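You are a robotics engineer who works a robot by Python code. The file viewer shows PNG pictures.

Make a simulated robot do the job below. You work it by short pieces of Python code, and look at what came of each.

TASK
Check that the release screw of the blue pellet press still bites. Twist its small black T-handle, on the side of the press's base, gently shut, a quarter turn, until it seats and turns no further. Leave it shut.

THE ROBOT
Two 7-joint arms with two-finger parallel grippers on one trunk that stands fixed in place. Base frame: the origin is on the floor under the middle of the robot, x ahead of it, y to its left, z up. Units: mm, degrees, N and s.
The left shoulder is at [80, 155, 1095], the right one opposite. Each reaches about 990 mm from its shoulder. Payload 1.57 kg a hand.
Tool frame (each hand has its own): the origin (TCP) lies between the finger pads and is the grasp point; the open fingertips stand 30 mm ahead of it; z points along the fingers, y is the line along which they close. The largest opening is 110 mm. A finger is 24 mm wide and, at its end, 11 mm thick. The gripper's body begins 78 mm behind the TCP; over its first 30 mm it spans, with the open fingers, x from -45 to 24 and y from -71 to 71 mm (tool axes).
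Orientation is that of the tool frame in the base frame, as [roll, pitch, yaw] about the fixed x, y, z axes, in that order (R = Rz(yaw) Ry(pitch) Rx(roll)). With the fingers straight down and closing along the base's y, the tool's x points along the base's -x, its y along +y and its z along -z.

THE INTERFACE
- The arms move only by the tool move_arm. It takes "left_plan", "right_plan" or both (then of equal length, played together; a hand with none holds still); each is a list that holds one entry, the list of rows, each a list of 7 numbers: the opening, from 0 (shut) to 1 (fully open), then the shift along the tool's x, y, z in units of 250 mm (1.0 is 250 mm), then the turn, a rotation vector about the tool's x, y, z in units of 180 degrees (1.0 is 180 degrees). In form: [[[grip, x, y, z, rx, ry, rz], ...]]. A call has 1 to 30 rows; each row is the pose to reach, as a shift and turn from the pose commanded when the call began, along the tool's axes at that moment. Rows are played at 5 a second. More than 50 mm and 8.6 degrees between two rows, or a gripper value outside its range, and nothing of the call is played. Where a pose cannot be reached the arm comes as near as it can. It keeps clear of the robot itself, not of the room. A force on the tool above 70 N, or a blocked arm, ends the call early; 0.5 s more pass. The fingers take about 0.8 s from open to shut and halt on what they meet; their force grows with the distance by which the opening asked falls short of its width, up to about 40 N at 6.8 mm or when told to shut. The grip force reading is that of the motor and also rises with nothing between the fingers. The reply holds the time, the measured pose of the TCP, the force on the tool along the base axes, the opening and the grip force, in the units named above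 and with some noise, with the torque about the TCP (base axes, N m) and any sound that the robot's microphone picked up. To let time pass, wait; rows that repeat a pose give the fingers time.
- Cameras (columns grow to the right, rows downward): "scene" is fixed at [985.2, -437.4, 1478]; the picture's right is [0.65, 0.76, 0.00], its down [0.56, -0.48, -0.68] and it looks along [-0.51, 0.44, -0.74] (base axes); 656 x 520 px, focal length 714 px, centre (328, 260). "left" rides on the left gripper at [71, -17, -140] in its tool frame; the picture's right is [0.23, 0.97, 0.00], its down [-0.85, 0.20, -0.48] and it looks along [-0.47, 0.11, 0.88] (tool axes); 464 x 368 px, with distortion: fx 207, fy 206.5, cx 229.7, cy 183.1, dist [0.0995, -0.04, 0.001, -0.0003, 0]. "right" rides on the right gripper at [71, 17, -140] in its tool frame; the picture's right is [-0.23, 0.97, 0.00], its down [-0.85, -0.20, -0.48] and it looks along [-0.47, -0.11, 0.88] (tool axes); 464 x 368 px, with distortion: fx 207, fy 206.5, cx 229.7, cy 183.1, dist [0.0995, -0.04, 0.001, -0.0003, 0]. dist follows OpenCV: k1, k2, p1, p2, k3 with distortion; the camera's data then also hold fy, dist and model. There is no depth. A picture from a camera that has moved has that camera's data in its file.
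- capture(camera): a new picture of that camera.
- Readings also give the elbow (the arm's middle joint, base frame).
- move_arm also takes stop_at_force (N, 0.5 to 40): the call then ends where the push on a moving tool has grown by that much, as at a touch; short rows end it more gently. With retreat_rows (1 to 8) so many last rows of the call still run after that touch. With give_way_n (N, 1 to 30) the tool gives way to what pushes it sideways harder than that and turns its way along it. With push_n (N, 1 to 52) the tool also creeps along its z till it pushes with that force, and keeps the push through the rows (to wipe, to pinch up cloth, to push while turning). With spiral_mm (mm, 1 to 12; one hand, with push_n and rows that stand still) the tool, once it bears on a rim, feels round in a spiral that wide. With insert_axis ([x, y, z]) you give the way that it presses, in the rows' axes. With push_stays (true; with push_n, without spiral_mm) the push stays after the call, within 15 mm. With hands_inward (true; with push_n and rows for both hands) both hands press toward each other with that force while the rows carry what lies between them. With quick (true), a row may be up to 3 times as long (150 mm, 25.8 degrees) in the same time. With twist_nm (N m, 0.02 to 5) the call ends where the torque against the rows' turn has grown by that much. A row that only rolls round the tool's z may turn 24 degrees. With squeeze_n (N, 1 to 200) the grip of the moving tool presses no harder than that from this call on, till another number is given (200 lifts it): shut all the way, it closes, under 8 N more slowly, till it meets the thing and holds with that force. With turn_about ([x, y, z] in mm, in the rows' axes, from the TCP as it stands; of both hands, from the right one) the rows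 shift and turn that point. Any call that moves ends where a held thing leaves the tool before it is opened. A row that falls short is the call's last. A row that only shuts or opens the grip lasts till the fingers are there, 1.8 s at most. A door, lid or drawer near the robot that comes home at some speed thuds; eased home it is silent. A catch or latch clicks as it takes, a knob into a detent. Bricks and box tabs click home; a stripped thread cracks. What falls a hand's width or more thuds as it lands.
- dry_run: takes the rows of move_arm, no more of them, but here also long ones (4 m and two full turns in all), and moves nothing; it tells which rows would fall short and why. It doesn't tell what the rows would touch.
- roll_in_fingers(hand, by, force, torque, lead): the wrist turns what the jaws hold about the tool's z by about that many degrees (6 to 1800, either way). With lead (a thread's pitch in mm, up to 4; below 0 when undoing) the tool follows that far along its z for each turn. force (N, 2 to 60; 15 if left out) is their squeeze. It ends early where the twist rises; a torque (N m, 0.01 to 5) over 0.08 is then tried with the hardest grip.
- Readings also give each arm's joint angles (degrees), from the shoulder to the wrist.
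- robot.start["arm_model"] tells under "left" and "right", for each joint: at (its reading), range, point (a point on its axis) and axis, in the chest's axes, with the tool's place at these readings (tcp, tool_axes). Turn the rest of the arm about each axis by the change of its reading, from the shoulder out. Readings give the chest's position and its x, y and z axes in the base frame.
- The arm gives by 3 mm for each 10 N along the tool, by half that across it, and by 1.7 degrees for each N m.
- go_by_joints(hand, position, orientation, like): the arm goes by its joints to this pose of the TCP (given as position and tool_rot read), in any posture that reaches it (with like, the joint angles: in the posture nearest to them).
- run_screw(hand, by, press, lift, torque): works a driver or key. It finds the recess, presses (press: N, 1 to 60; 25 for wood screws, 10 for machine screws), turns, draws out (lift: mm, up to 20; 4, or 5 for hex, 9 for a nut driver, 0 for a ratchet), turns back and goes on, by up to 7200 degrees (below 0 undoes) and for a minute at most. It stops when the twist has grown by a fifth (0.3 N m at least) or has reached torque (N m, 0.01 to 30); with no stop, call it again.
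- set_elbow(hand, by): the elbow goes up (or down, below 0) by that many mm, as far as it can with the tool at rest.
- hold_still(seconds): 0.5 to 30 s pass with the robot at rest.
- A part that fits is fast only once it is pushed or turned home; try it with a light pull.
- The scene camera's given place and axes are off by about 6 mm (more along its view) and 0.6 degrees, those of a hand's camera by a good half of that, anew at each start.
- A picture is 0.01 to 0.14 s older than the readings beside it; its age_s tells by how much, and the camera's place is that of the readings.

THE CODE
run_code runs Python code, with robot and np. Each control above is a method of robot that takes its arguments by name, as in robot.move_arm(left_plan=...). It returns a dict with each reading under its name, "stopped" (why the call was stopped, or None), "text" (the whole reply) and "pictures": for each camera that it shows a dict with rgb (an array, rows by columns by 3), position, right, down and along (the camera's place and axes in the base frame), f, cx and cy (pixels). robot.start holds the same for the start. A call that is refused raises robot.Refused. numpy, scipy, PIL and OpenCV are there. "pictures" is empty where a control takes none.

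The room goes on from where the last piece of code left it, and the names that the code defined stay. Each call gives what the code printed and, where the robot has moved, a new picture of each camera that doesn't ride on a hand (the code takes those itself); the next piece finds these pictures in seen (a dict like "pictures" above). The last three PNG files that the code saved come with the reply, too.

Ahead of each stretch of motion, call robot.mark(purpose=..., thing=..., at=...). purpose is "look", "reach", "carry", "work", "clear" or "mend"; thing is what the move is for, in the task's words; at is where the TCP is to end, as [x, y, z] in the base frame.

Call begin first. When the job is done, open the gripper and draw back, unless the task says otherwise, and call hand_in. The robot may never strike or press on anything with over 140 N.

Request:
begin()

```text
The code runs in /workdir/runs/start0.
clock: 0.0
left_position: [661.1, 91.5, 1109.0]
left_tool_rot: [-179.9, -0.1, -180.0]
left_wrist_force: [-0.4, -0.6, 0.9]
left_ft_torque: [0.03, -0.01, 0.0]
left_opening: 110.0
left_grip_force: 0.0
left_joint angles: [-10.9, 32.4, -1.1, 74.6, -8.8, 74.6, 12.4]
left_elbow: [316.5, 159.4, 1408.9]
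right_position: [485.3, -257.3, 1030.7]
right_tool_rot: [-179.9, -0.1, -180.0]
right_wrist_force: [0.1, 0.0, 0.4]
right_ft_torque: [0.01, -0.01, -0.04]
right_opening: 110.0
right_grip_force: 0.1
right_joint angles: [8.2, 10.6, -2.0, 117.5, -11.2, 50.7, -3.1]
right_elbow: [188.9, -230.0, 1467.5]
chest position: [83.4, -1.0, 1095.2]
chest axes: [[1.0, -0.0004, -0.0032], [0.0004, 1.0, 0.0004], [0.0032, -0.0004, 1.0]]
at 0 s; pictures: scene
```

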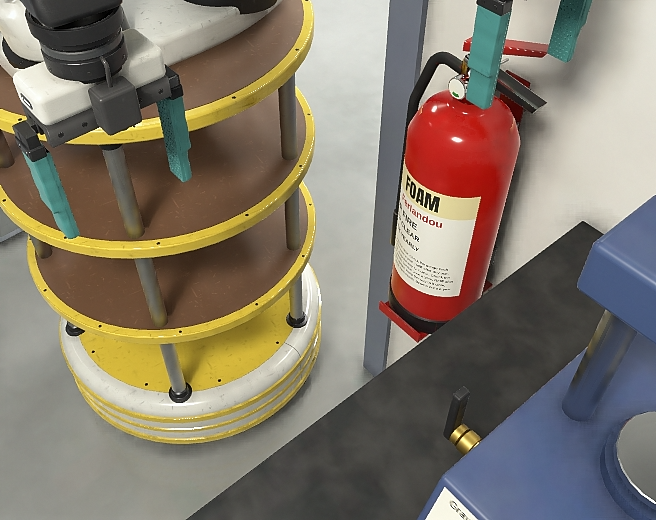

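```python
from PIL import Image
import cv2
print(robot.start.keys())
print(robot.start['arm_model'])
P={}
for c in ['scene','left','right']:
    r=robot.capture(camera=c)
    p=r['pictures'][c]; P[c]=p
    print(c,{k:v for k,v in p.items() if k!='rgb'})
    im=Image.fromarray(p['rgb'])
    if c=='scene':
        im=im.crop((400,350,530,500)).resize((910,1050),Image.BICUBIC)
    else: im=im.resize((928,736),Image.BICUBIC)
    im.save(c+'.png')
```

```text
dict_keys(['stopped', 'text', 'clock', 'left_position', 'left_tool_rot', 'left_wrist_force', 'left_ft_torque', 'left_opening', 'left_grip_force', 'left_joint angles', 'left_elbow', 'right_position', 'right_tool_rot', 'right_wrist_force', 'right_ft_torque', 'right_opening', 'right_grip_force', 'right_joint angles', 'right_elbow', 'chest position', 'chest axes', 'pictures', 'arm_model'])
{'left': {'at': [-10.92, 32.4, -1.06, 74.63, -8.8, 74.64, 12.44], 'range': [[-129.0, 129.0], [-84.0, 118.0], [-147.0, 147.0], [2.0, 147.0], [-164.0, 164.0], [-115.0, 115.0], [-172.0, 172.0]], 'point': [[-3.1, 131.5, -147.8], [-3.5, 155.4, 0.3], [58.0, 159.5, 100.5], [233.9, 160.3, 314.8], [349.7, 140.7, 322.7], [572.7, 91.5, 261.3], [573.1, 91.5, 191.3]], 'axis': [[-0.0032, 0.1597, 0.9872], [0.19, 0.9693, -0.1562], [-0.5233, -0.0346, -0.8514], [0.1746, 0.9736, -0.1469], [-0.9429, 0.2083, 0.2597], [0.2159, 0.9764, 0.0008], [-0.0054, 0.0003, 1.0]], 'slides': [False, False, False, False, False, False, False], 'tcp': [574.0, 91.4, 18.3], 'tool_axes': [[-1.0, 0.0004, -0.0054], [0.0004, 1.0, -0.0003], [0.0054, -0.0003, -1.0]]}, 'right': {'at': [8.18, 10.62, -2.01, 117.51, -11.19, 50.66, -3.12], 'range': [[-129.0, 129.0], [-84.0, 118.0], [-147.0, 147.0], [2.0, 147.0], [-164.0, 164.0], [-115.0, 115.0], [-172.0, 172.0]], 'point': [[-3.1, -130.7, -147.7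], [-3.5, -154.6, 0.4], [17.6, -176.0, 114.2], [104.1, -231.5, 371.6], [213.8, -245.0, 330.9], [397.3, -255.1, 182.0], [397.6, -255.1, 112.0]], 'axis': [[0.0032, 0.1589, -0.9873], [0.1418, 0.9772, 0.1578], [0.1794, -0.1821, 0.9668], [0.1758, 0.9728, 0.1506], [0.7757, -0.0426, -0.6297], [0.0548, 0.9985, -0.0001], [0.0055, -0.0004, -1.0]], 'slides': [False, False, False, False, False, False, False], 'tcp': [398.6, -255.2, -61.0], 'tool_axes': [[-1.0, 0.0004, -0.0055], [0.0004, 1.0, -0.0004], [0.0055, -0.0004, -1.0]]}}
scene {'position': array([ 985.2, -437.4, 1478. ]), 'right': array([0.65, 0.76, 0.  ]), 'down': array([ 0.5601, -0.479 , -0.6759]), 'along': array([-0.5137,  0.4393, -0.7369]), 'f': 714.3, 'cx': 328.0, 'cy': 260.0, 'age_s': 0.051}
left {'position': array([ 589.9,   73. , 1249.4]), 'right': array([-2.254e-01,  9.742e-01, -5.000e-04]), 'down': array([0.8565, 0.1985, 0.4765]), 'along': array([ 0.4644,  0.1069, -0.8792]), 'f': 207.0, 'cx': 229.7, 'cy': 183.1, 'fy': 206.5, 'dist': array([ 0.0995, -0.04  ,  0.001 , -0.0003,  0.    ]), 'model': 'radial', 'age_s': 0.021}
right {'position': array([ 413.3, -239.4, 1169.8]), 'right': array([0.2292, 0.9734, 0.0011]), 'down': array([ 0.8547, -0.2018,  0.4783]), 'along': array([ 0.4657, -0.1087, -0.8782]), 'f': 207.0, 'cx': 229.7, 'cy': 183.1, 'fy': 206.5, 'dist': array([ 0.0995, -0.04  ,  0.001 , -0.0003,  0.    ]), 'model': 'radial', 'age_s': 0.024}
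at 0 s; pictures: scene.png, left.png, right.png
```

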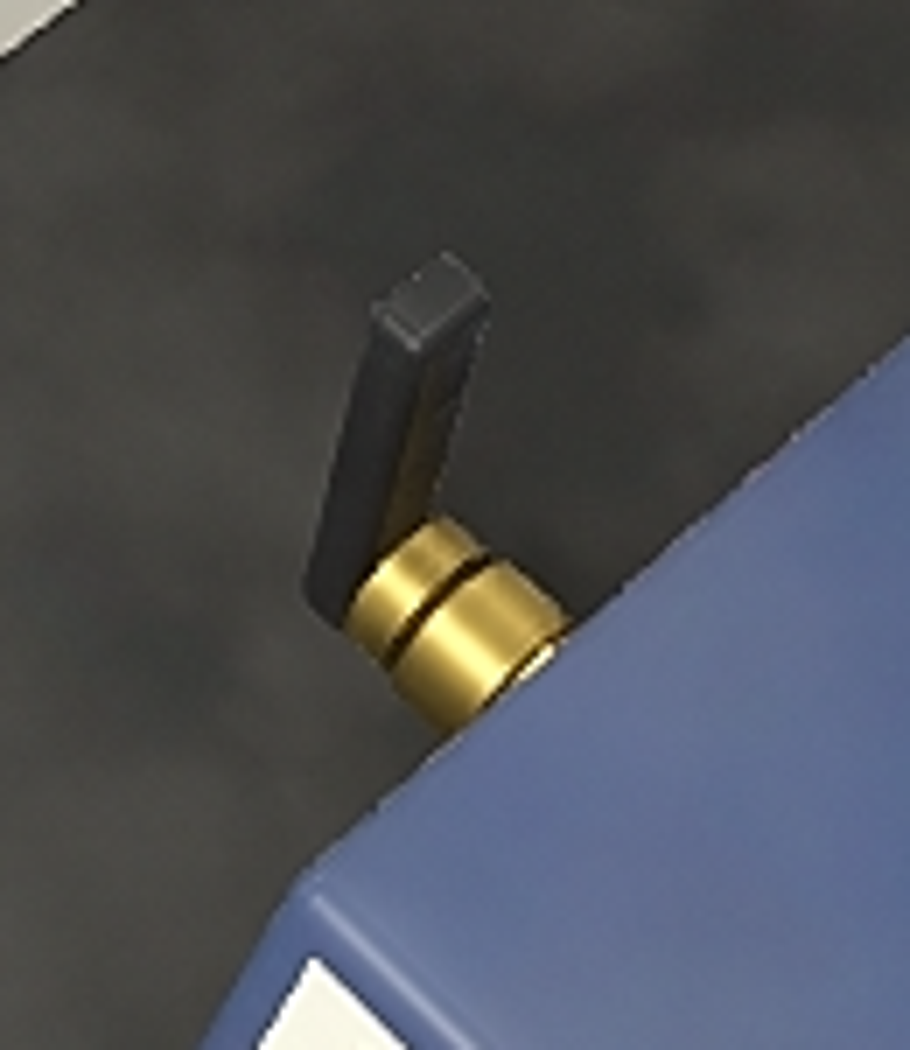

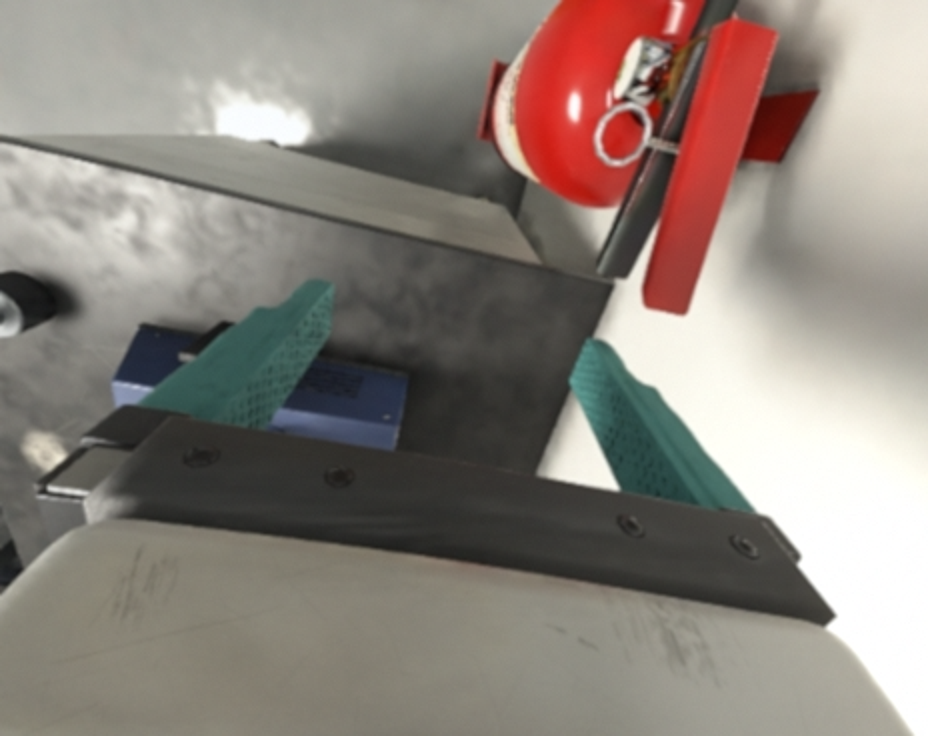

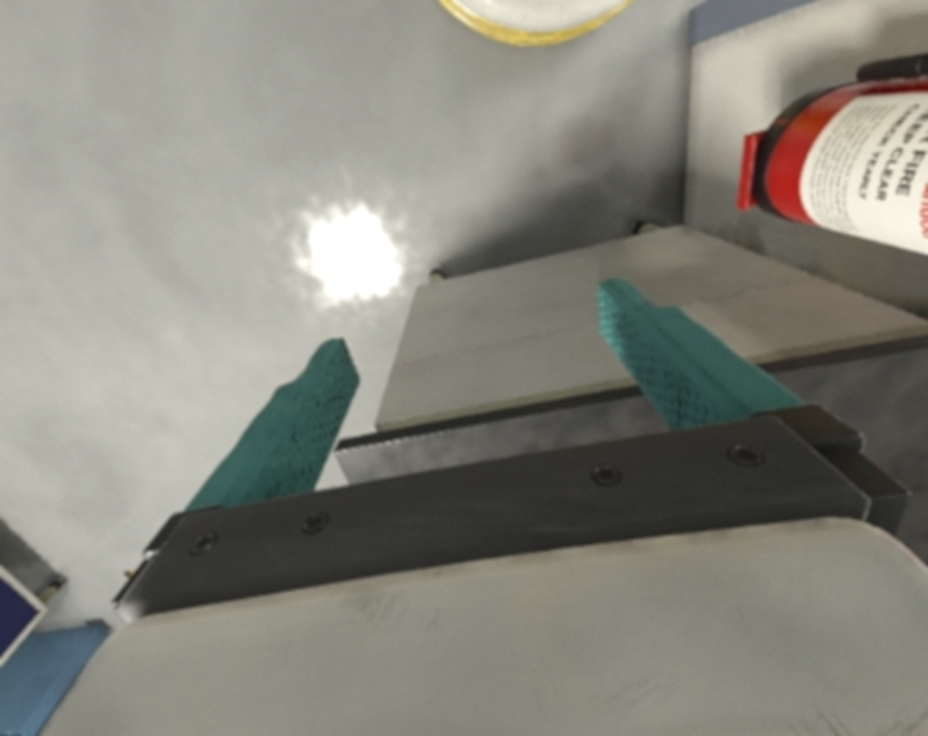

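```python
def crop(p,box,s,name,gamma=1.0):
    a=p['rgb'].astype(float)/255
    a=(a**gamma*255).astype(np.uint8)
    im=Image.fromarray(a).crop(box); im=im.resize((im.width*s,im.height*s),Image.BICUBIC); im.save(name)
def avg(c,n=8):
    ps=[robot.capture(camera=c)['pictures'][c] for i in range(n)]
    p=dict(ps[0]); p['rgb']=np.mean([q['rgb'] for q in ps],0).round().astype(np.uint8)
    for k in ['position','right','down','along']: p[k]=np.mean([q[k] for q in ps],0)
    return p
P={c:avg(c,4) for c in ['scene','left','right']}
crop(P['left'],(40,130,220,240),6,'a.png',0.7)
crop(P['scene'],(328,160,656,520),3,'b.png',0.7)
def ray(p,u,v):
    if 'dist' in p:
        K=np.array([[p['f'],0,p['cx']],[0,p['fy'],p['cy']],[0,0,1]])
        x,y=cv2.undistortPoints(np.array([[[u,v]]],float),K,np.array(p['dist'],float))[0,0]
    else: x,y=(u-p['cx'])/p['f'],(v-p['cy'])/p['f']
    d=p['right']*x+p['down']*y+p['along']; return np.array(p['position'],float),d/np.linalg.norm(d)
def tri(*rs):
    A=np.zeros((3,3));b=np.zeros(3)
    for o,d in rs:
        M=np.eye(3)-np.outer(d,d);A+=M;b+=M@o
    x=np.linalg.solve(A,b)
    return x.round(1),[round(float(np.linalg.norm(np.cross(x-o,d))),1) for o,d in rs]
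def proj(p,X):
    d=np.array(X,float)-p['position']; c=np.array([d@p['right'],d@p['down'],d@p['along']])
    if 'dist' in p:
        K=np.array([[p['f'],0,p['cx']],[0,p['fy'],p['cy']],[0,0,1]])
        return cv2.projectPoints(c[None],np.zeros(3),np.zeros(3),K,np.array(p['dist'],float))[0][0,0]
    return np.array([p['cx']+p['f']*c[0]/c[2],p['cy']+p['f']*c[1]/c[2]])
def onz(r,z,ax=2):
    o,d=r; return (o+d*(z-o[ax])/d[ax]).round(1)
S,L,Rr=P['scene'],P['left'],P['right']
print('handle top',tri(ray(S,461.5,393),ray(L,93,178)))
print('bench corner',tri(ray(S,583,221),ray(L,307,141.5)))
print('base corner',tri(ray(S,443,476),ray(L,57,190)))
```

```text
handle top (array([ 802.3, -119. ,  923.6]), [3.0, 3.0])
bench corner (array([686.2, 266.4, 808.4]), [0.8, 0.8])
base corner (array([ 845.3, -185.4,  915.8]), [4.4, 4.4])
at 0 s; pictures: a.png, b.png
```

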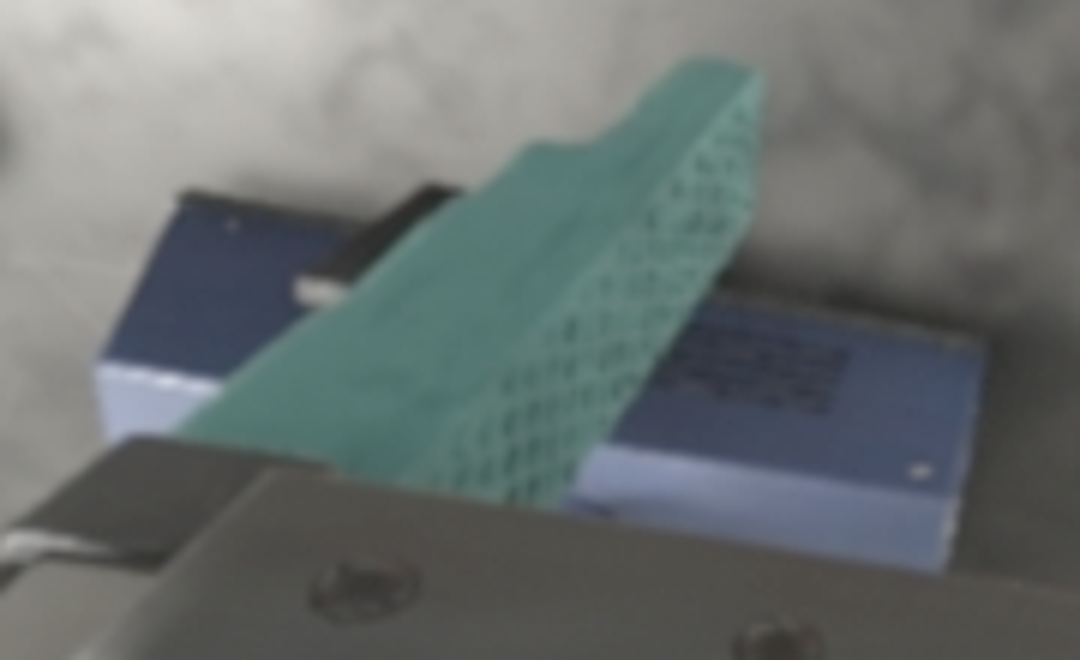

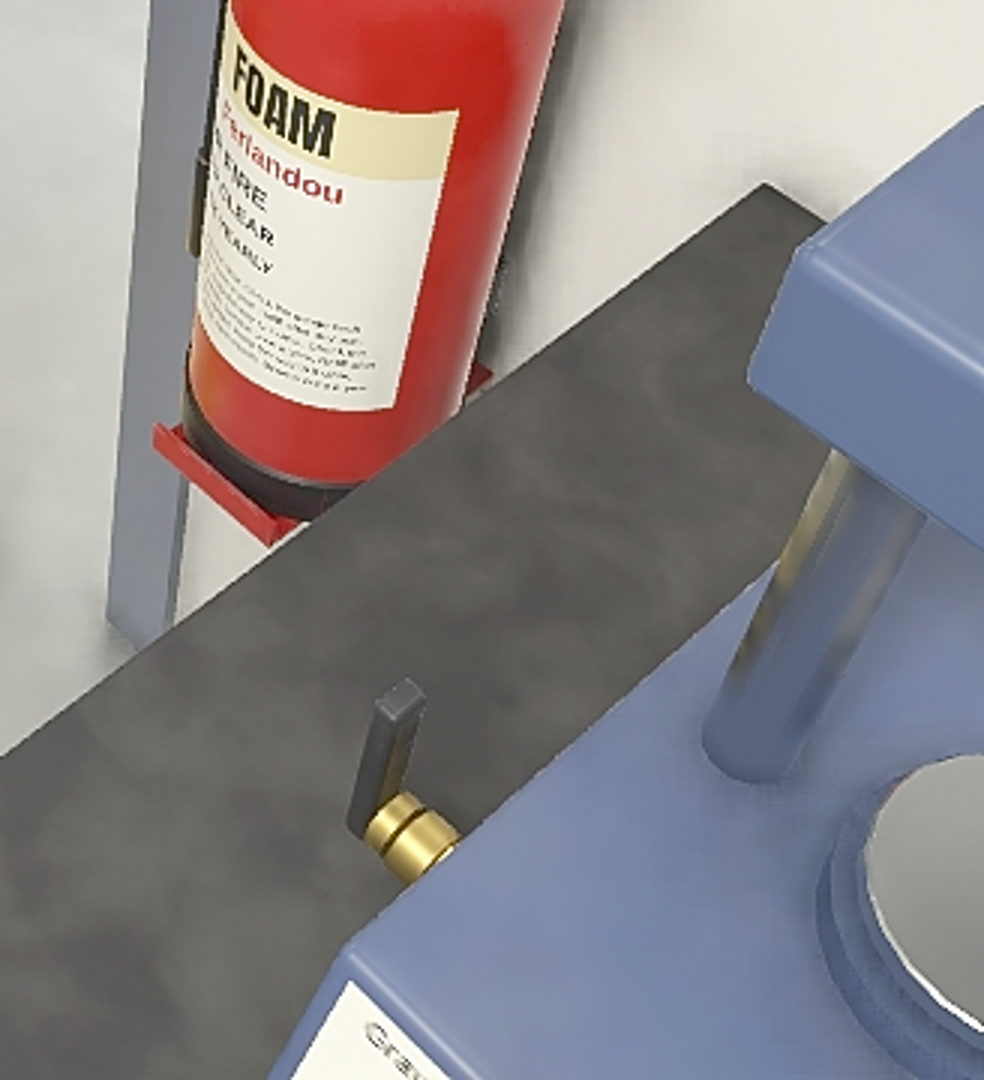

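```python
crop(P['scene'],(430,375,500,465),12,'a.png',0.6)
def s7(x,y): return ray(S,400+x/7-0.5,350+y/7-0.5)
def l6(x,y): return ray(L,40+x/6-0.5,130+y/6-0.5)
print('top corners')
print(tri(s7(373,310),l6(300,277)),tri(s7(415,350),l6(297,302)))
for q in [(373,310),(415,350),(490,295),(450,252)]: print(onz(s7(*q),925))
print('bottom',tri(s7(303,597),l6(428,182)))
print('base corner',tri(s7(303,878),l6(97,362)))
print('base edge', onz(s7(303,878),916),onz(s7(908,335),916), onz(l6(97,362),916),onz(l6(960,497),916))
print('base bottom', onz(l6(183,195),810),onz(l6(985,345),810))
print('bench edge', onz(ray(S,583,221),808),onz(ray(S,187,519),808), onz(ray(L,0,69),808), onz(ray(Rr,168,225),808),onz(ray(Rr,463,173),808))
for y in [-115,-119,-123]:
    print('hub',onz(s7(392,572),y,1),onz(s7(440,612),y,1),onz(s7(520,680),y,1))
print('column base', onz(ray(S,581,406),916))
print('cyl',onz(ray(L,15,147),808))
print('ext', tri(ray(S,546,104),ray(L,306,138)))
```

```text
top corners
(array([ 798.4, -124.8,  923.4]), [3.9, 3.9]) (array([ 806.2, -125.6,  924.4]), [3.9, 3.9])
[ 796.1 -128.5  925. ]
[ 803.6 -128.8  925. ]
[ 804.4 -115.4  925. ]
[ 796.7 -114.5  925. ]
bottom (array([ 799. , -125.8,  850.8]), [4.0, 4.0])
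base corner (array([ 844.5, -186. ,  917.4]), [3.9, 3.9])
base edge [ 841.3 -188.   916. ] [840.7 -73.5 916. ] [ 848.9 -184.8  916. ] [843.6  70.3 916. ]
base bottom [ 849.4 -227.4  810. ] [846.8  67.1 810. ]
bench edge [686.3 267.8 808. ] [ 685.7 -358.5  808. ] [ 688.9 -324.5  808. ] [ 676.5 -440.8  808. ] [682.4 136.8 808. ]
hub [ 800.6 -115.   848.2] [ 809.5 -115.   849.1] [ 824.  -115.   850.4]
hub [ 802.9 -119.   856. ] [ 811.6 -119.   856.9] [ 826.  -119.   858.2]
hub [ 805.2 -123.   863.8] [ 813.8 -123.   864.7] [ 828.  -123.   865.9]
column base [876.7 -45.3 916. ]
cyl [ 840.1 -332.3  808. ]
ext (array([ 638.7,  175. , 1011.9]), [1.1, 1.1])
at 0 s; pictures: a.png
```

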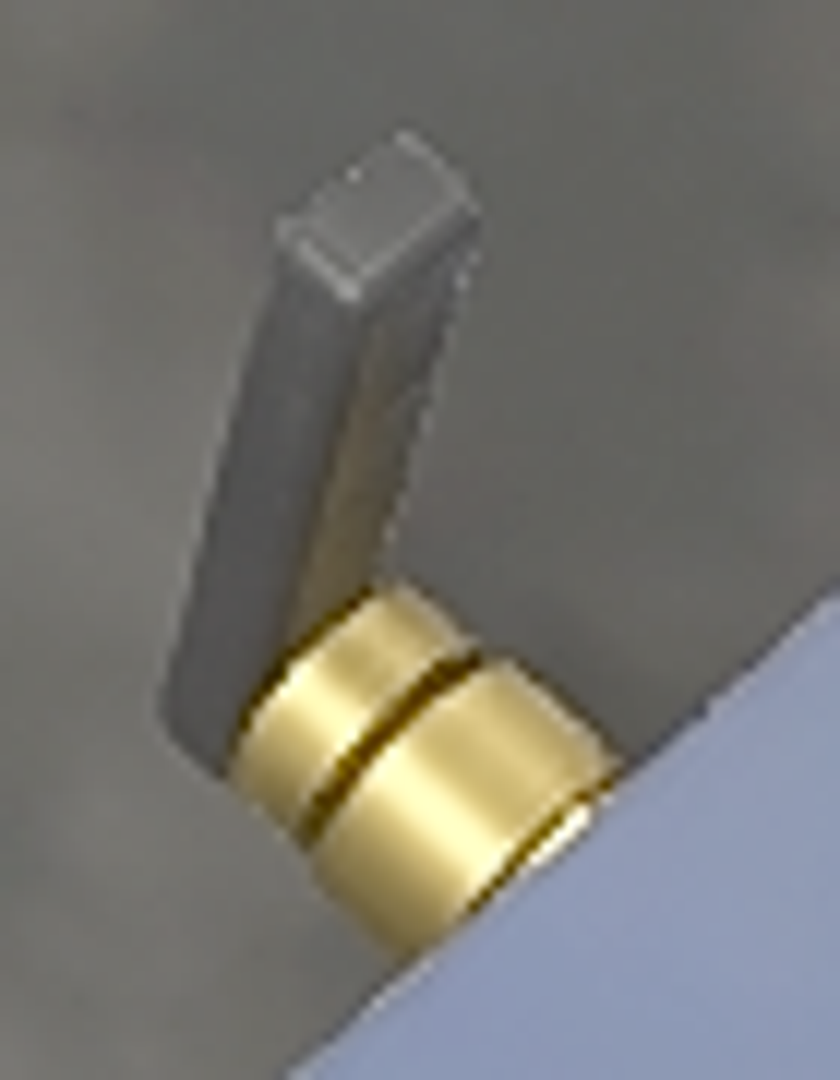

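```python
from scipy.spatial.transform import Rotation as Ro, Slerp
def pose(r,h='right'):
    return np.array(r[h+'_position'],float),Ro.from_euler('xyz',r[h+'_tool_rot'],degrees=True)
def now(n=4):
    rs=[pose(robot.capture(camera='right')) for i in range(n)]
    return np.mean([a for a,b in rs],0),Ro.concatenate([b for a,b in rs]).mean()
def rows(p0,R0,path):
    return [[[float(g)]+list(map(float,R0.inv().apply(p-p0)/250))+list(map(float,(R0.inv()*R).as_rotvec()/np.pi)) for g,p,R in path]]
def show(r):
    print({k:r[k] for k in r if k.startswith('right') or k in('stopped','clock')})
Rdown=Ro.from_matrix(np.array([[-1,0,0],[0,1,0],[0,0,-1.]]).T)
Rg=Ro.from_euler('z',-25,degrees=True)*Ro.from_euler('y',-(90-12),degrees=True)*Rdown
print(Rg.as_matrix().T.round(2))
A=np.array([801,-121,860.]); G=A+[0,0,40]
zg=Rg.apply([0,0,1]); pg=G-15*zg; ppre=pg-80*zg
pts=np.array([[x,y,z] for x in(-45,24) for y in(-71,71) for z in(-78,-108)]+[[71+a,17+b,-145+c] for a in(-28,28) for b in(-28,28) for c in(-28,28)]+[[x,y,30] for x in(-12,12) for y in(-35,35)])
def turn(p,R,A,th):
    Q=Ro.from_euler('x',th,degrees=True); return A+Q.apply(p-A),Q*R
for th in [0,30,60,90,100]:
    p,R=turn(pg,Rg,A,th); w=p+R.apply(pts); print(th,p.round(),w[w[:,2].argmin()].round())
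p0,R0=now()
n=18; sl=Slerp([0,1],Ro.concatenate([R0,Rg]))
path=[]
for i in range(1,n+1):
    t=i/n; s=t*t*(3-2*t)
    path.append((1-s*(1-0.42),p0+(ppre-p0)*s,sl(s)))
print(ppre, min((p+R.apply(pts))[:,2].min() for g,p,R in path))
full=path+[(0.42,pg,Rg)]+[(0.42,*turn(pg,Rg,A,th)) for th in range(10,101,10)]
print(robot.dry_run(right_plan=rows(p0,R0,full))['text'])
```

```text
[[-0.19  0.09 -0.98]
 [ 0.42  0.91  0.  ]
 [ 0.89 -0.41 -0.21]]
0 [ 788. -115.  903.] [661. -68. 831.]
30 [ 788. -137.  900.] [661. -60. 861.]
60 [ 788. -155.  887.] [ 797. -161.  841.]
90 [ 788. -164.  866.] [ 802. -170.  821.]
100 [ 788. -165.  859.] [ 697. -218.  813.]
Traceback (most recent call last):
  File "code4", line 21, in <module>
    p0,R0=now()
          ~~~^^
  File "code4", line 5, in now
    rs=[pose(robot.capture(camera='right')) for i in range(n)]
        ~~~~^^^^^^^^^^^^^^^^^^^^^^^^^^^^^^^
  File "code4", line 3, in pose
    return np.array(r[h+'_position'],float),Ro.from_euler('xyz',r[h+'_tool_rot'],degrees=True)
                    ~^^^^^^^^^^^^^^^
KeyError: 'right_position'
at 0 s; pictures: none, as the robot has not moved
```

```python
p0,R0=pose(robot.start)
n=18; sl=Slerp([0,1],Ro.concatenate([R0,Rg]))
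path=[]
for i in range(1,n+1):
    t=i/n; s=t*t*(3-2*t)
    path.append((1-s*(1-0.42),p0+(ppre-p0)*s,sl(s)))
print(ppre, min((p+R.apply(pts))[:,2].min() for g,p,R in path))
for th in [60,80,90,95,100]:
    p,R=turn(pg,Rg,A,th); w=p+R.apply(pts[:8]); print(th,p.round(),w[w[:,2].argmin()].round())
full=path+[(0.42,pg,Rg)]+[(0.42,*turn(pg,Rg,A,th)) for th in range(10,101,10)]
print(robot.dry_run(right_plan=rows(p0,R0,full)))
```

```text
[716.7822352  -81.72861132 919.75161063] 847.2406659807182
60 [ 788. -155.  887.] [ 684. -164.  857.]
80 [ 788. -162.  874.] [ 684. -160.  843.]
90 [ 788. -164.  866.] [ 697. -224.  830.]
95 [ 788. -164.  862.] [ 697. -221.  821.]
100 [ 788. -165.  859.] [ 697. -218.  813.]
{'stopped': None, 'text': 'every row is in reach', 'every row is in reach': '', 'pictures': {}}
at 0 s; pictures: scene
```

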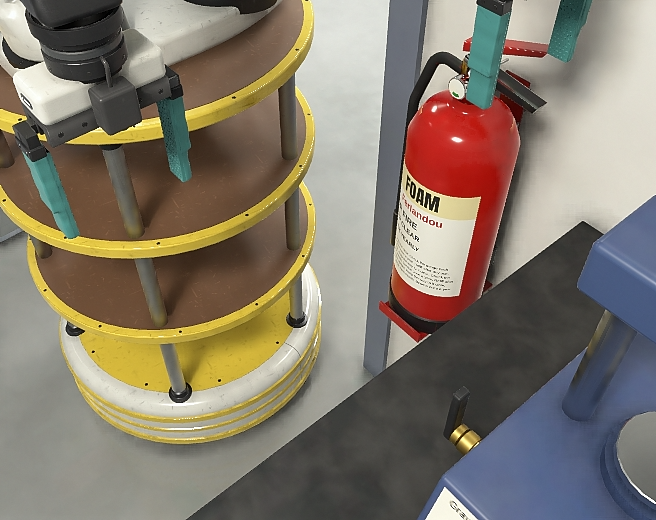

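```python
print('gauge',tri(ray(S,457,89),ray(L,315,35)))
print('bracket lip',tri(ray(S,420,335),ray(L,239,69)),tri(ray(S,380,303),ray(L,247,31)))
print('lever end',tri(ray(S,465,42),ray(L,361,10)))
for u,v in [(404,160),(391,290),(518,150),(484,290)]:
    print([onz(ray(S,u,v),y,1) for y in (170,190)])
for u,v in [(259,55),(262,75),(247,55)]:
    print([onz(ray(L,u,v),z) for z in (600,880,920)])
for g,p,R in path[::3]+[path[-1]]: print((p+R.apply([0,0,-243])).round())
```

```text
gauge (array([542.4, 145.5, 995.1]), [3.5, 3.5])
bracket lip (array([583. ,  95.4, 597.3]), [3.2, 3.2]) (array([499. ,  93.8, 596.1]), [5.3, 5.3])
lever end (array([ 532.1,  157.5, 1047.3]), [2.0, 2.0])
[array([444.3, 170. , 813.7]), array([426.5, 190. , 791.8])]
[array([444.5, 170. , 522. ]), array([426.7, 190. , 490.5])]
[array([622.5, 170. , 940.6]), array([610.6, 190. , 922.9])]
[array([623.7, 170. , 683.6]), array([611.8, 190. , 657.5])]
[array([544.1, 140.5, 600. ]), array([563.8, 111.4, 880. ]), array([566.7, 107.2, 920. ])]
[array([585.2, 162. , 600. ]), array([587.2, 123.6, 880. ]), array([587.5, 118.1, 920. ])]
[array([550.9, 110. , 600. ]), array([567.7,  94. , 880. ]), array([570.1,  91.8, 920. ])]
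[ 485. -255. 1273.]
[ 474. -225. 1256.]
[ 460. -168. 1211.]
[ 456.  -98. 1136.]
[ 472.  -33. 1049.]
[495.   9. 985.]
[501.  19. 970.]
at 0 s; pictures: none, as the robot has not moved
```

```python
ppre=pg-62*zg-np.array([0,6,0])
path=[]
for i in range(1,n+1):
    t=i/n; s=t*t*(3-2*t)
    path.append((1-s*(1-0.45),p0+(ppre-p0)*s,sl(s)))
robot.mark(purpose='reach',thing='black T-handle of the release screw',at=[float(v) for v in pg])
r=robot.move_arm(right_plan=rows(p0,R0,path)); show(r)
pc,Rc=ppre,Rg
print(ppre,Rg.as_euler('xyz',degrees=True))
H1=avg('right',6); r1=r
print({k:v for k,v in H1.items() if k!='rgb'})
crop(H1,(0,0,464,368),2,'a.png',0.8)
print(proj(H1,A),proj(H1,A+[0,0,64]))
```

```text
{'stopped': None, 'clock': 5.5, 'right_position': [731.5, -94.1, 917.4], 'right_tool_rot': [179.5, 77.9, 154.5], 'right_wrist_force': [-0.3, 0.4, -0.7], 'right_ft_torque': [0.01, 0.0, -0.04], 'right_opening': 48.2, 'right_grip_force': 0.0, 'right_joint angles': [-24.2, 56.8, -7.7, 112.3, -132.1, 69.8, 167.9], 'right_elbow': [399.6, -47.7, 1298.2], "right joints allow a turn about the tool's z of": [50.0, -280.0]}
[732.73928537 -95.16950602 916.00920019] [180.  78. 155.]
{'position': array([601.6, -13.4, 878.1]), 'right': array([0.4553, 0.8617, 0.2241]), 'down': array([-0.3472, -0.0599,  0.9358]), 'along': array([ 0.8199, -0.5038,  0.2719]), 'f': 207.0, 'cx': 229.7, 'cy': 183.1, 'fy': 206.5, 'dist': array([ 0.0995, -0.04  ,  0.001 , -0.0003,  0.    ]), 'model': 'radial', 'age_s': 0.025}
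[223.79254193 104.78755718] [237.21740501 165.29675916]
at 6 s; pictures: scene, a.png
```

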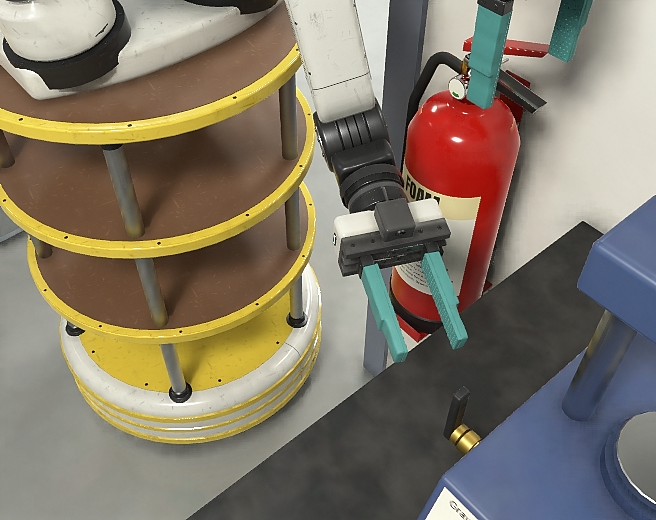

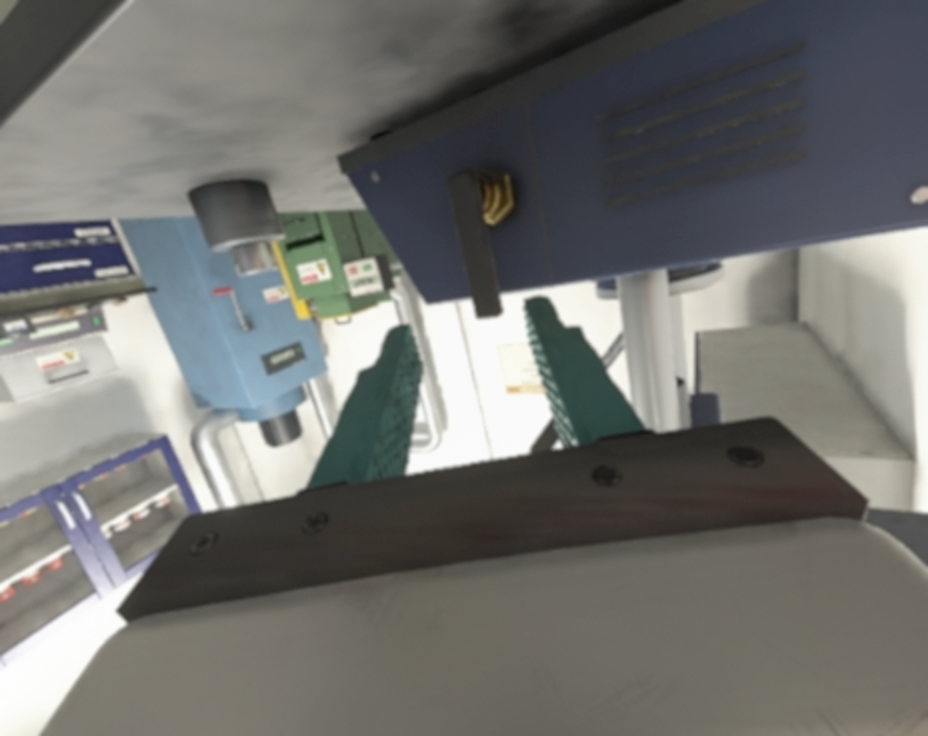

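```python
S1=avg('scene',6)
crop(H1,(190,70,290,175),10,'a.png',0.55)
crop(S1,(360,290,500,465),6,'b.png',0.7)
for y in(-1,1):
  for x in(-1,1):
    X=pose(r1)[0]+pose(r1)[1].apply([x*9,y*24.1,30]); print(x,y,X.round(1),((proj(H1,X)-[190,70]+.5)*10).round(),((proj(S1,X)-[360,290]+.5)*6).round())
full=[(0.45,pg,Rg)]+[(0.45,*turn(pg,Rg,A,th)) for th in range(5,101,5)]
print(robot.dry_run(right_plan=rows(pc,Rc,full)))
```

```text
-1 -1 [ 749.6 -129.1  919.9] [ 152. 1078.] [332. 450.]
1 -1 [ 746.2 -127.5  902.3] [ 94. 901.] [314. 493.]
-1 1 [770.  -85.5 920. ] [669. 969.] [619. 381.]
1 1 [766.6 -83.8 902.4] [635. 781.] [595. 426.]
{'stopped': None, 'text': 'every row is in reach', 'every row is in reach': '', 'pictures': {}}
at 6 s; pictures: scene, a.png, b.png
```

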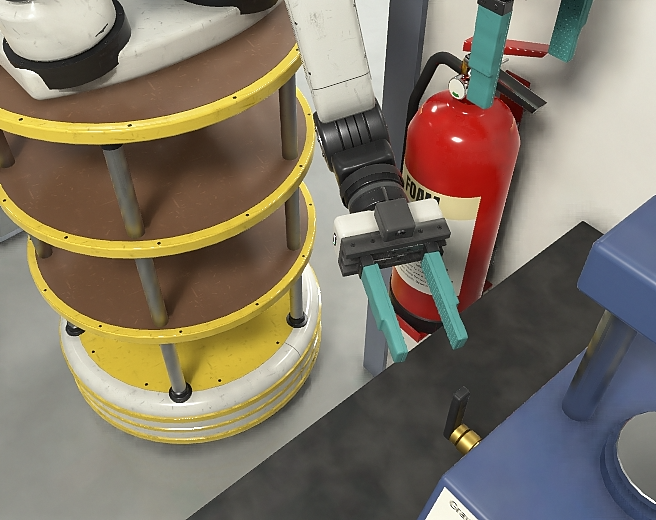

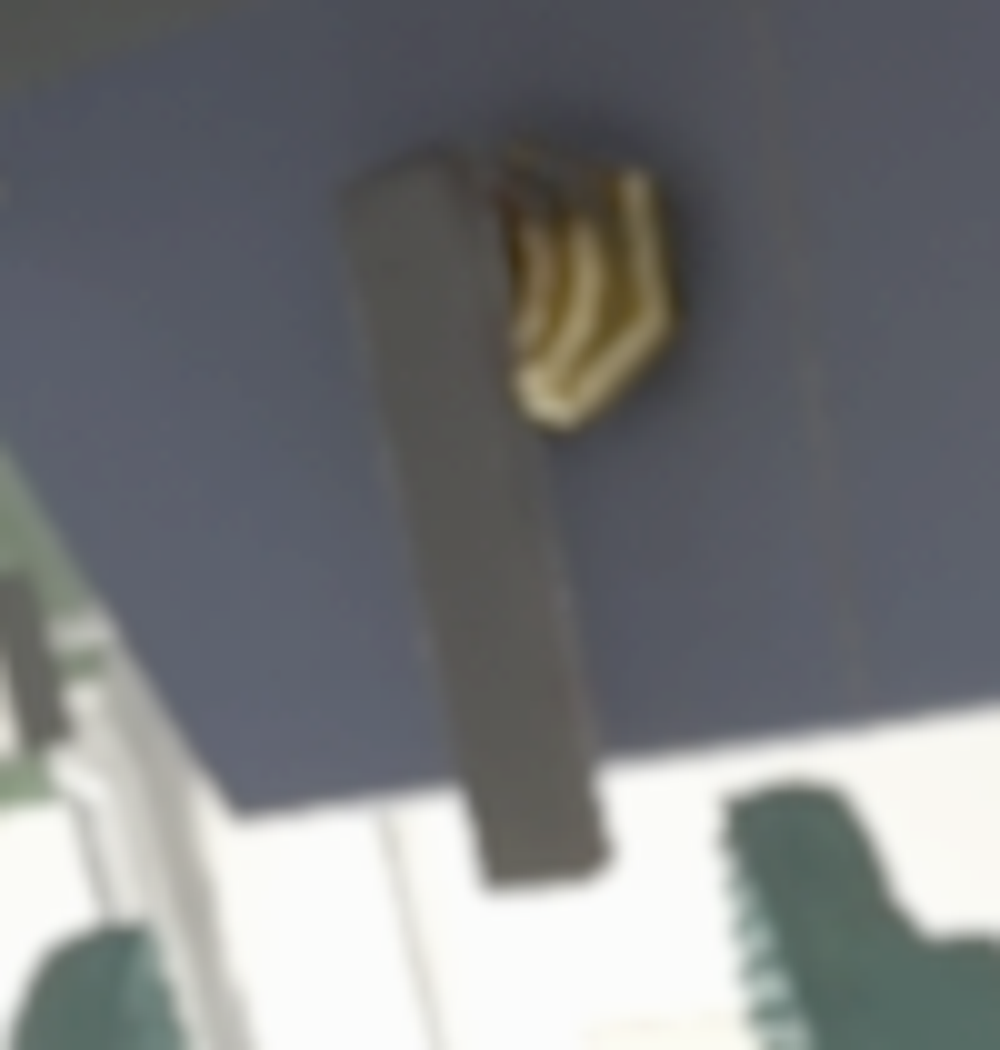

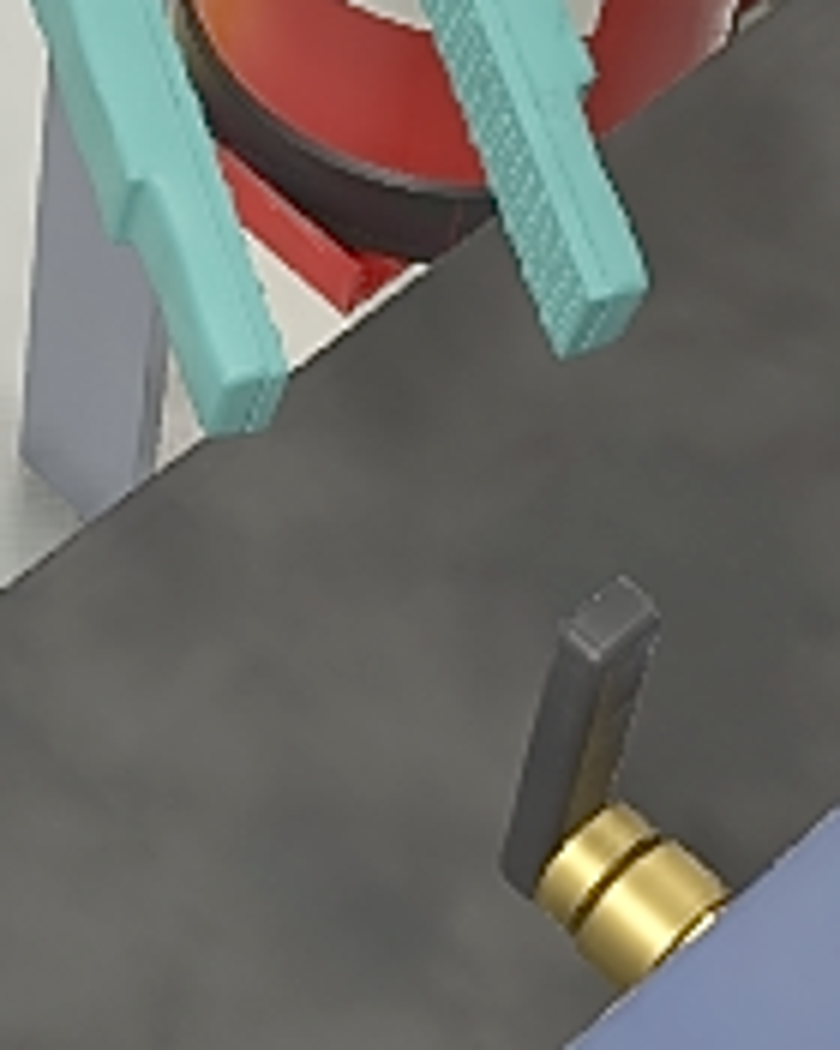

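```python
def sheet(items,name,s=12,w=40,g=0.7):
    im=Image.new('RGB',(w*s*2,w*s*((len(items)+1)//2)))
    for i,(p,u,v) in enumerate(items):
        a=((p['rgb']/255.)**g*255).astype(np.uint8)
        im.paste(Image.fromarray(a).crop((u,v,u+w,v+w)).resize((w*s,w*s),Image.BICUBIC),((i%2)*w*s,(i//2)*w*s))
    im.save(name)
sheet([(S,50,210),(S,162,153),(S,460,80),(S,540,32)],'a.png')
sheet([(Rr,150,160),(Rr,285,130),(H1,180,155),(H1,250,140)],'b.png')
sheet([(L,140,130),(L,275,160),(S1,375,330),(S1,437,318)],'c.png')
```

```text
at 6 s; pictures: a.png, b.png, c.png
```

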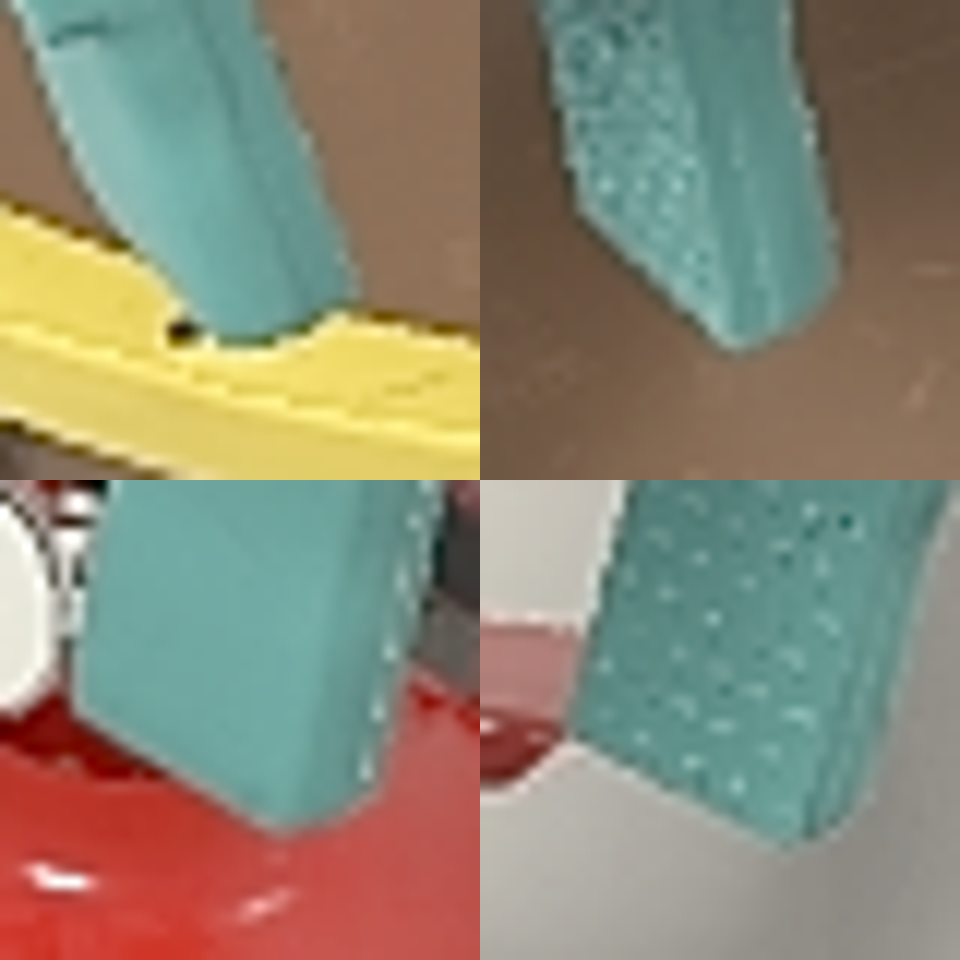

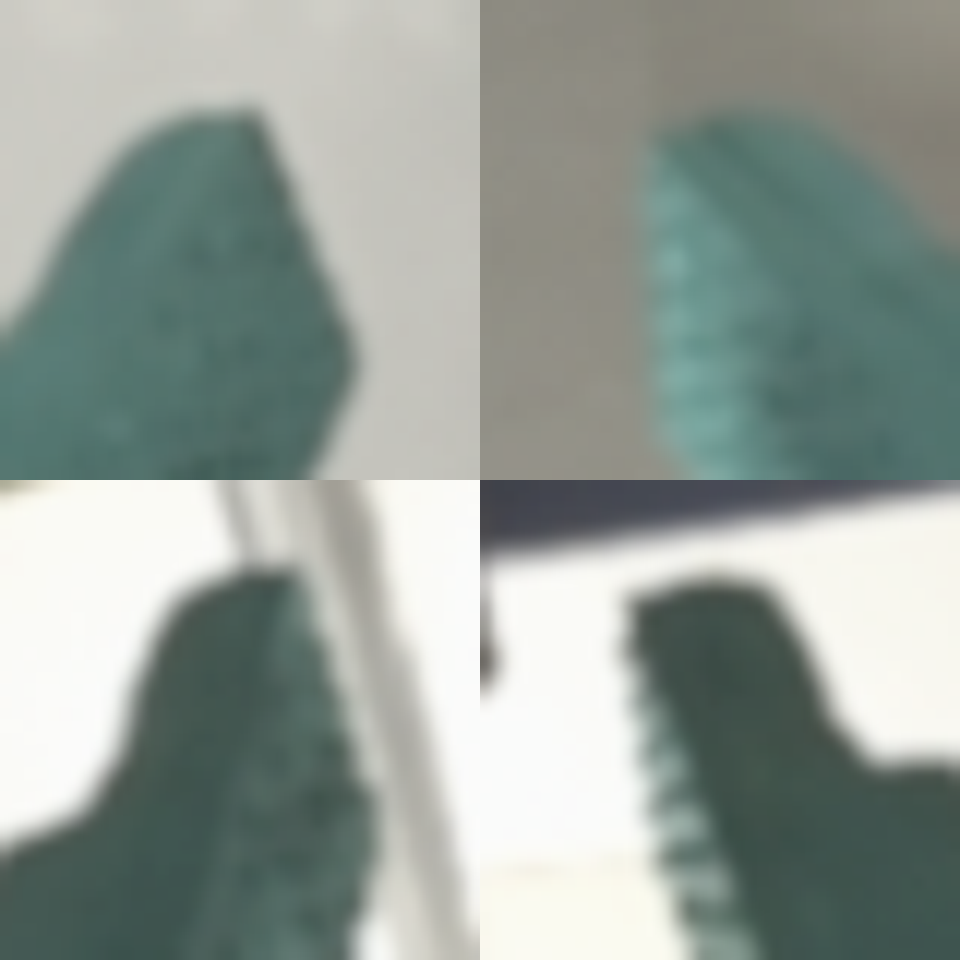

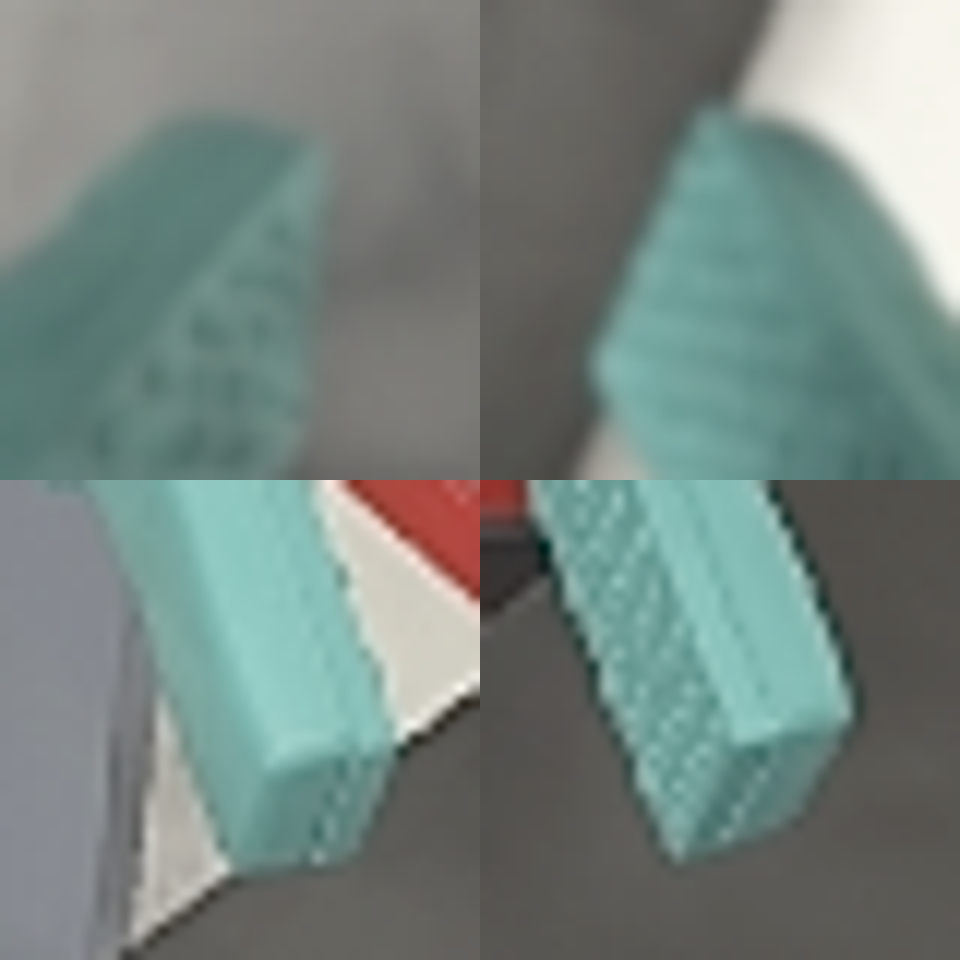

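```python
from scipy.optimize import least_squares
def px(u,v,x,y,s=12): return np.array([u+(x%480 if s==12 else x)/s-.5,v+(y%480 if s==12 else y)/s-.5])
pR0=pose(robot.start); pL0=pose(robot.start,'left'); pR1=pose(r1)
# (pic,cam,pose,opening,sx,sy,pixel)
F=[(S,0,pR0,110,-1,-1,px(50,210,362,300)),(S,0,pR0,110,1,1,px(162,153,578,208)),(S,0,pR0,110,-1,1,px(162,153,730,355)),
(S,0,pL0,110,-1,-1,px(460,80,378,797)),(S,0,pL0,110,1,1,px(540,32,566,737)),(S,0,pL0,110,-1,1,px(540,32,790,850)),
(S1,0,pR1,48.2,-1,-1,px(375,330,395,742)),(S1,0,pR1,48.2,1,-1,px(375,330,355,860)),(S1,0,pR1,48.2,-1,1,px(437,318,732,745)),(S1,0,pR1,48.2,1,1,px(437,318,677,865)),
(Rr,1,pR0,110,1,-1,px(150,160,260,103)),(Rr,1,pR0,110,-1,-1,px(150,160,362,365)),(Rr,1,pR0,110,1,1,px(285,130,645,135)),(Rr,1,pR0,110,-1,1,px(285,130,657,430)),
(H1,1,pR1,48.2,1,-1,px(180,155,305,565)),(H1,1,pR1,48.2,-1,-1,px(180,155,382,825)),(H1,1,pR1,48.2,1,1,px(250,140,620,597)),(H1,1,pR1,48.2,-1,1,px(250,140,660,875)),
(L,2,pL0,110,1,-1,px(140,130,332,140)),(L,2,pL0,110,-1,-1,px(140,130,305,440)),(L,2,pL0,110,1,1,px(275,160,703,105)),(L,2,pL0,110,-1,1,px(275,160,587,372))]
def q7(x,y): return px(400,350,x,y,7)
def q10(x,y): return px(190,70,x,y,10)
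def q6(x,y): return px(40,130,x,y,6)
def q2(x,y): return px(0,0,x,y,2)
# lever corners (sx,sy,top?)
LV=[(S,0,(-1,-1,1),q7(370,310)),(S,0,(1,-1,1),q7(415,352)),(S,0,(1,1,1),q7(492,295)),(S,0,(-1,1,1),q7(450,250)),(S,0,(-1,-1,0),q7(301,597)),
(H1,1,(-1,-1,1),q10(485,892)),(H1,1,(-1,1,1),q10(592,880)),(H1,1,(1,1,1),q10(615,858)),(H1,1,(-1,-1,0),q10(335,188)),(H1,1,(-1,1,0),q10(440,140)),
(L,2,(-1,-1,1),q6(300,277)),(L,2,(1,-1,1),q6(296,302)),(L,2,(-1,-1,0),q6(428,182))]
PT=[(S,0,0,q7(303,878)),(L,2,0,q6(97,362)),(H1,1,0,q10(235,822)),(S,0,1,np.array([582.5,220.5])),(L,2,1,np.array([306.5,141])),(L,2,2,q6(183,192)),(H1,1,2,q2(338,156))]
def corr(p,c):
    M=np.array([p['right'],p['down'],p['along']]).T; M2=M@Ro.from_rotvec(np.radians(c[3:])).as_matrix()
    q=dict(p); q['position']=p['position']+M@c[:3]; q['right'],q['down'],q['along']=M2.T; return q
def lev(x,k):
    cx,cy,zb,Ln,t,w,roll,yaw=x[20:28]
    return np.array([cx,cy,zb])+Ro.from_euler('xz',[roll,yaw],degrees=True).apply([k[0]*t/2,k[1]*w/2,k[2]*Ln])
def res(x):
    C=x[:18].reshape(3,6); w,zt=x[18:20]; o=[]
    for p,c,(P_,R_),op,sx,sy,uv in F: o+=list((proj(corr(p,C[c]),P_+R_.apply([sx*w,sy*op/2,zt]))-uv)/(0.8 if c==0 else .5))
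    for p,c,k,uv in LV: o+=list((proj(corr(p,C[c]),lev(x,k))-uv)/.5)
    for p,c,k,uv in PT: o+=list((proj(corr(p,C[c]),x[28+3*k:31+3*k])-uv)/1.)
    o+=list(C[0]/[6,6,9,.6,.6,.6])+list(C[1]/[3.5,3.5,5,.35,.35,.35])+list(C[2]/[3.5,3.5,5,.35,.35,.35])+[(w-11.5)/1,(zt-30)/1,x[27]/1.]
    return np.array(o)
x0=np.r_[np.zeros(18),11.5,30,801,-115,845,74,8,14,0,0,845,-185,915,686,266,808,845,-185,810]
so=least_squares(res,x0); x=so.x; sd=np.sqrt(np.diag(np.linalg.inv(so.jac.T@so.jac)))
np.set_printoptions(suppress=True,linewidth=150)
print(x[:18].reshape(3,6).round(2)); print(x[18:].round(1)); print(sd[18:].round(1)); print(so.fun.round(1))
C=x[:18].reshape(3,6); Sc=corr(S,C[0]); Hc=corr(H1,C[1]); Lc=corr(L,C[2])
print('base edge',onz(ray(Sc,*q7(303,878)),x[30]),onz(ray(Sc,*q7(908,335)),x[30]),onz(ray(Lc,*q6(97,362)),x[30]),onz(ray(Lc,*q6(960,497)),x[30]))
print('hub',onz(ray(Sc,*q7(392,572)),x[21],1),onz(ray(Sc,*q7(392,572)),x[20]+x[24]/2,0))
```

```text
[[ 7.35  7.37  0.47 -0.37 -0.13 -0.29]
 [-6.04 -2.23  1.26  0.06  0.01 -0.27]
 [ 3.19 -3.15  0.75 -0.22 -0.21  0.02]]
[  11.4   29.7  809.5 -120.8  840.5   74.     7.8   13.5   -0.4   -0.5  851.9 -188.3  908.9  689.8  275.5  789.5  853.8 -232.8  798.8]
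[0.1 0.7 0.6 0.5 0.5 0.5 0.4 0.4 0.3 0.8 1.  0.9 1.2 1.7 3.  3.8 3.3 2.8 2.1]
[ 0.3 -0.6 -0.2  1.5 -0.7  0.7  1.1 -1.3  0.5 -0.   0.1  0.2  1.2 -0.2  0.8 -0.8 -1.1  0.6 -1.5  0.1  0.2  2.8  0.9  2.4 -0.2  2.2  1.3  2.6 -0.
 -3.6  1.  -2.1 -2.4 -2.8 -1.2 -1.5 -0.1  0.3  0.4 -0.5 -0.6  0.6  0.7 -0.9  0.9  0.2  0.8 -0.1 -0.5 -0.4 -1.3  1.   0.1 -0.8 -0.3  0.2  0.3 -0.5
  0.9  0.5 -1.4 -0.9  1.   0.5 -1.3  0.4  0.8 -0.2 -0.7 -0.2 -0.3  0.2  0.3  0.   0.4  0.3 -0.7  0.2  0.7  1.1  0.5  0.5 -0.5  0.2  1.2  1.2  0.1
 -0.6 -0.2 -0.5 -1.7 -0.6  0.3  0.2  0.  -0.8  0.9 -0.9  0.1 -0.6 -0.6  0.1 -0.1 -0.3 -0.5]
base edge [ 852.  -187.9  908.9] [850.9 -73.6 908.9] [ 851.9 -188.7  908.9] [846.6  71.5 908.9]
hub [ 814.5 -120.8  851.4] [ 813.4 -119.   847.9]
at 6 s; pictures: none, as the robot has not moved
```

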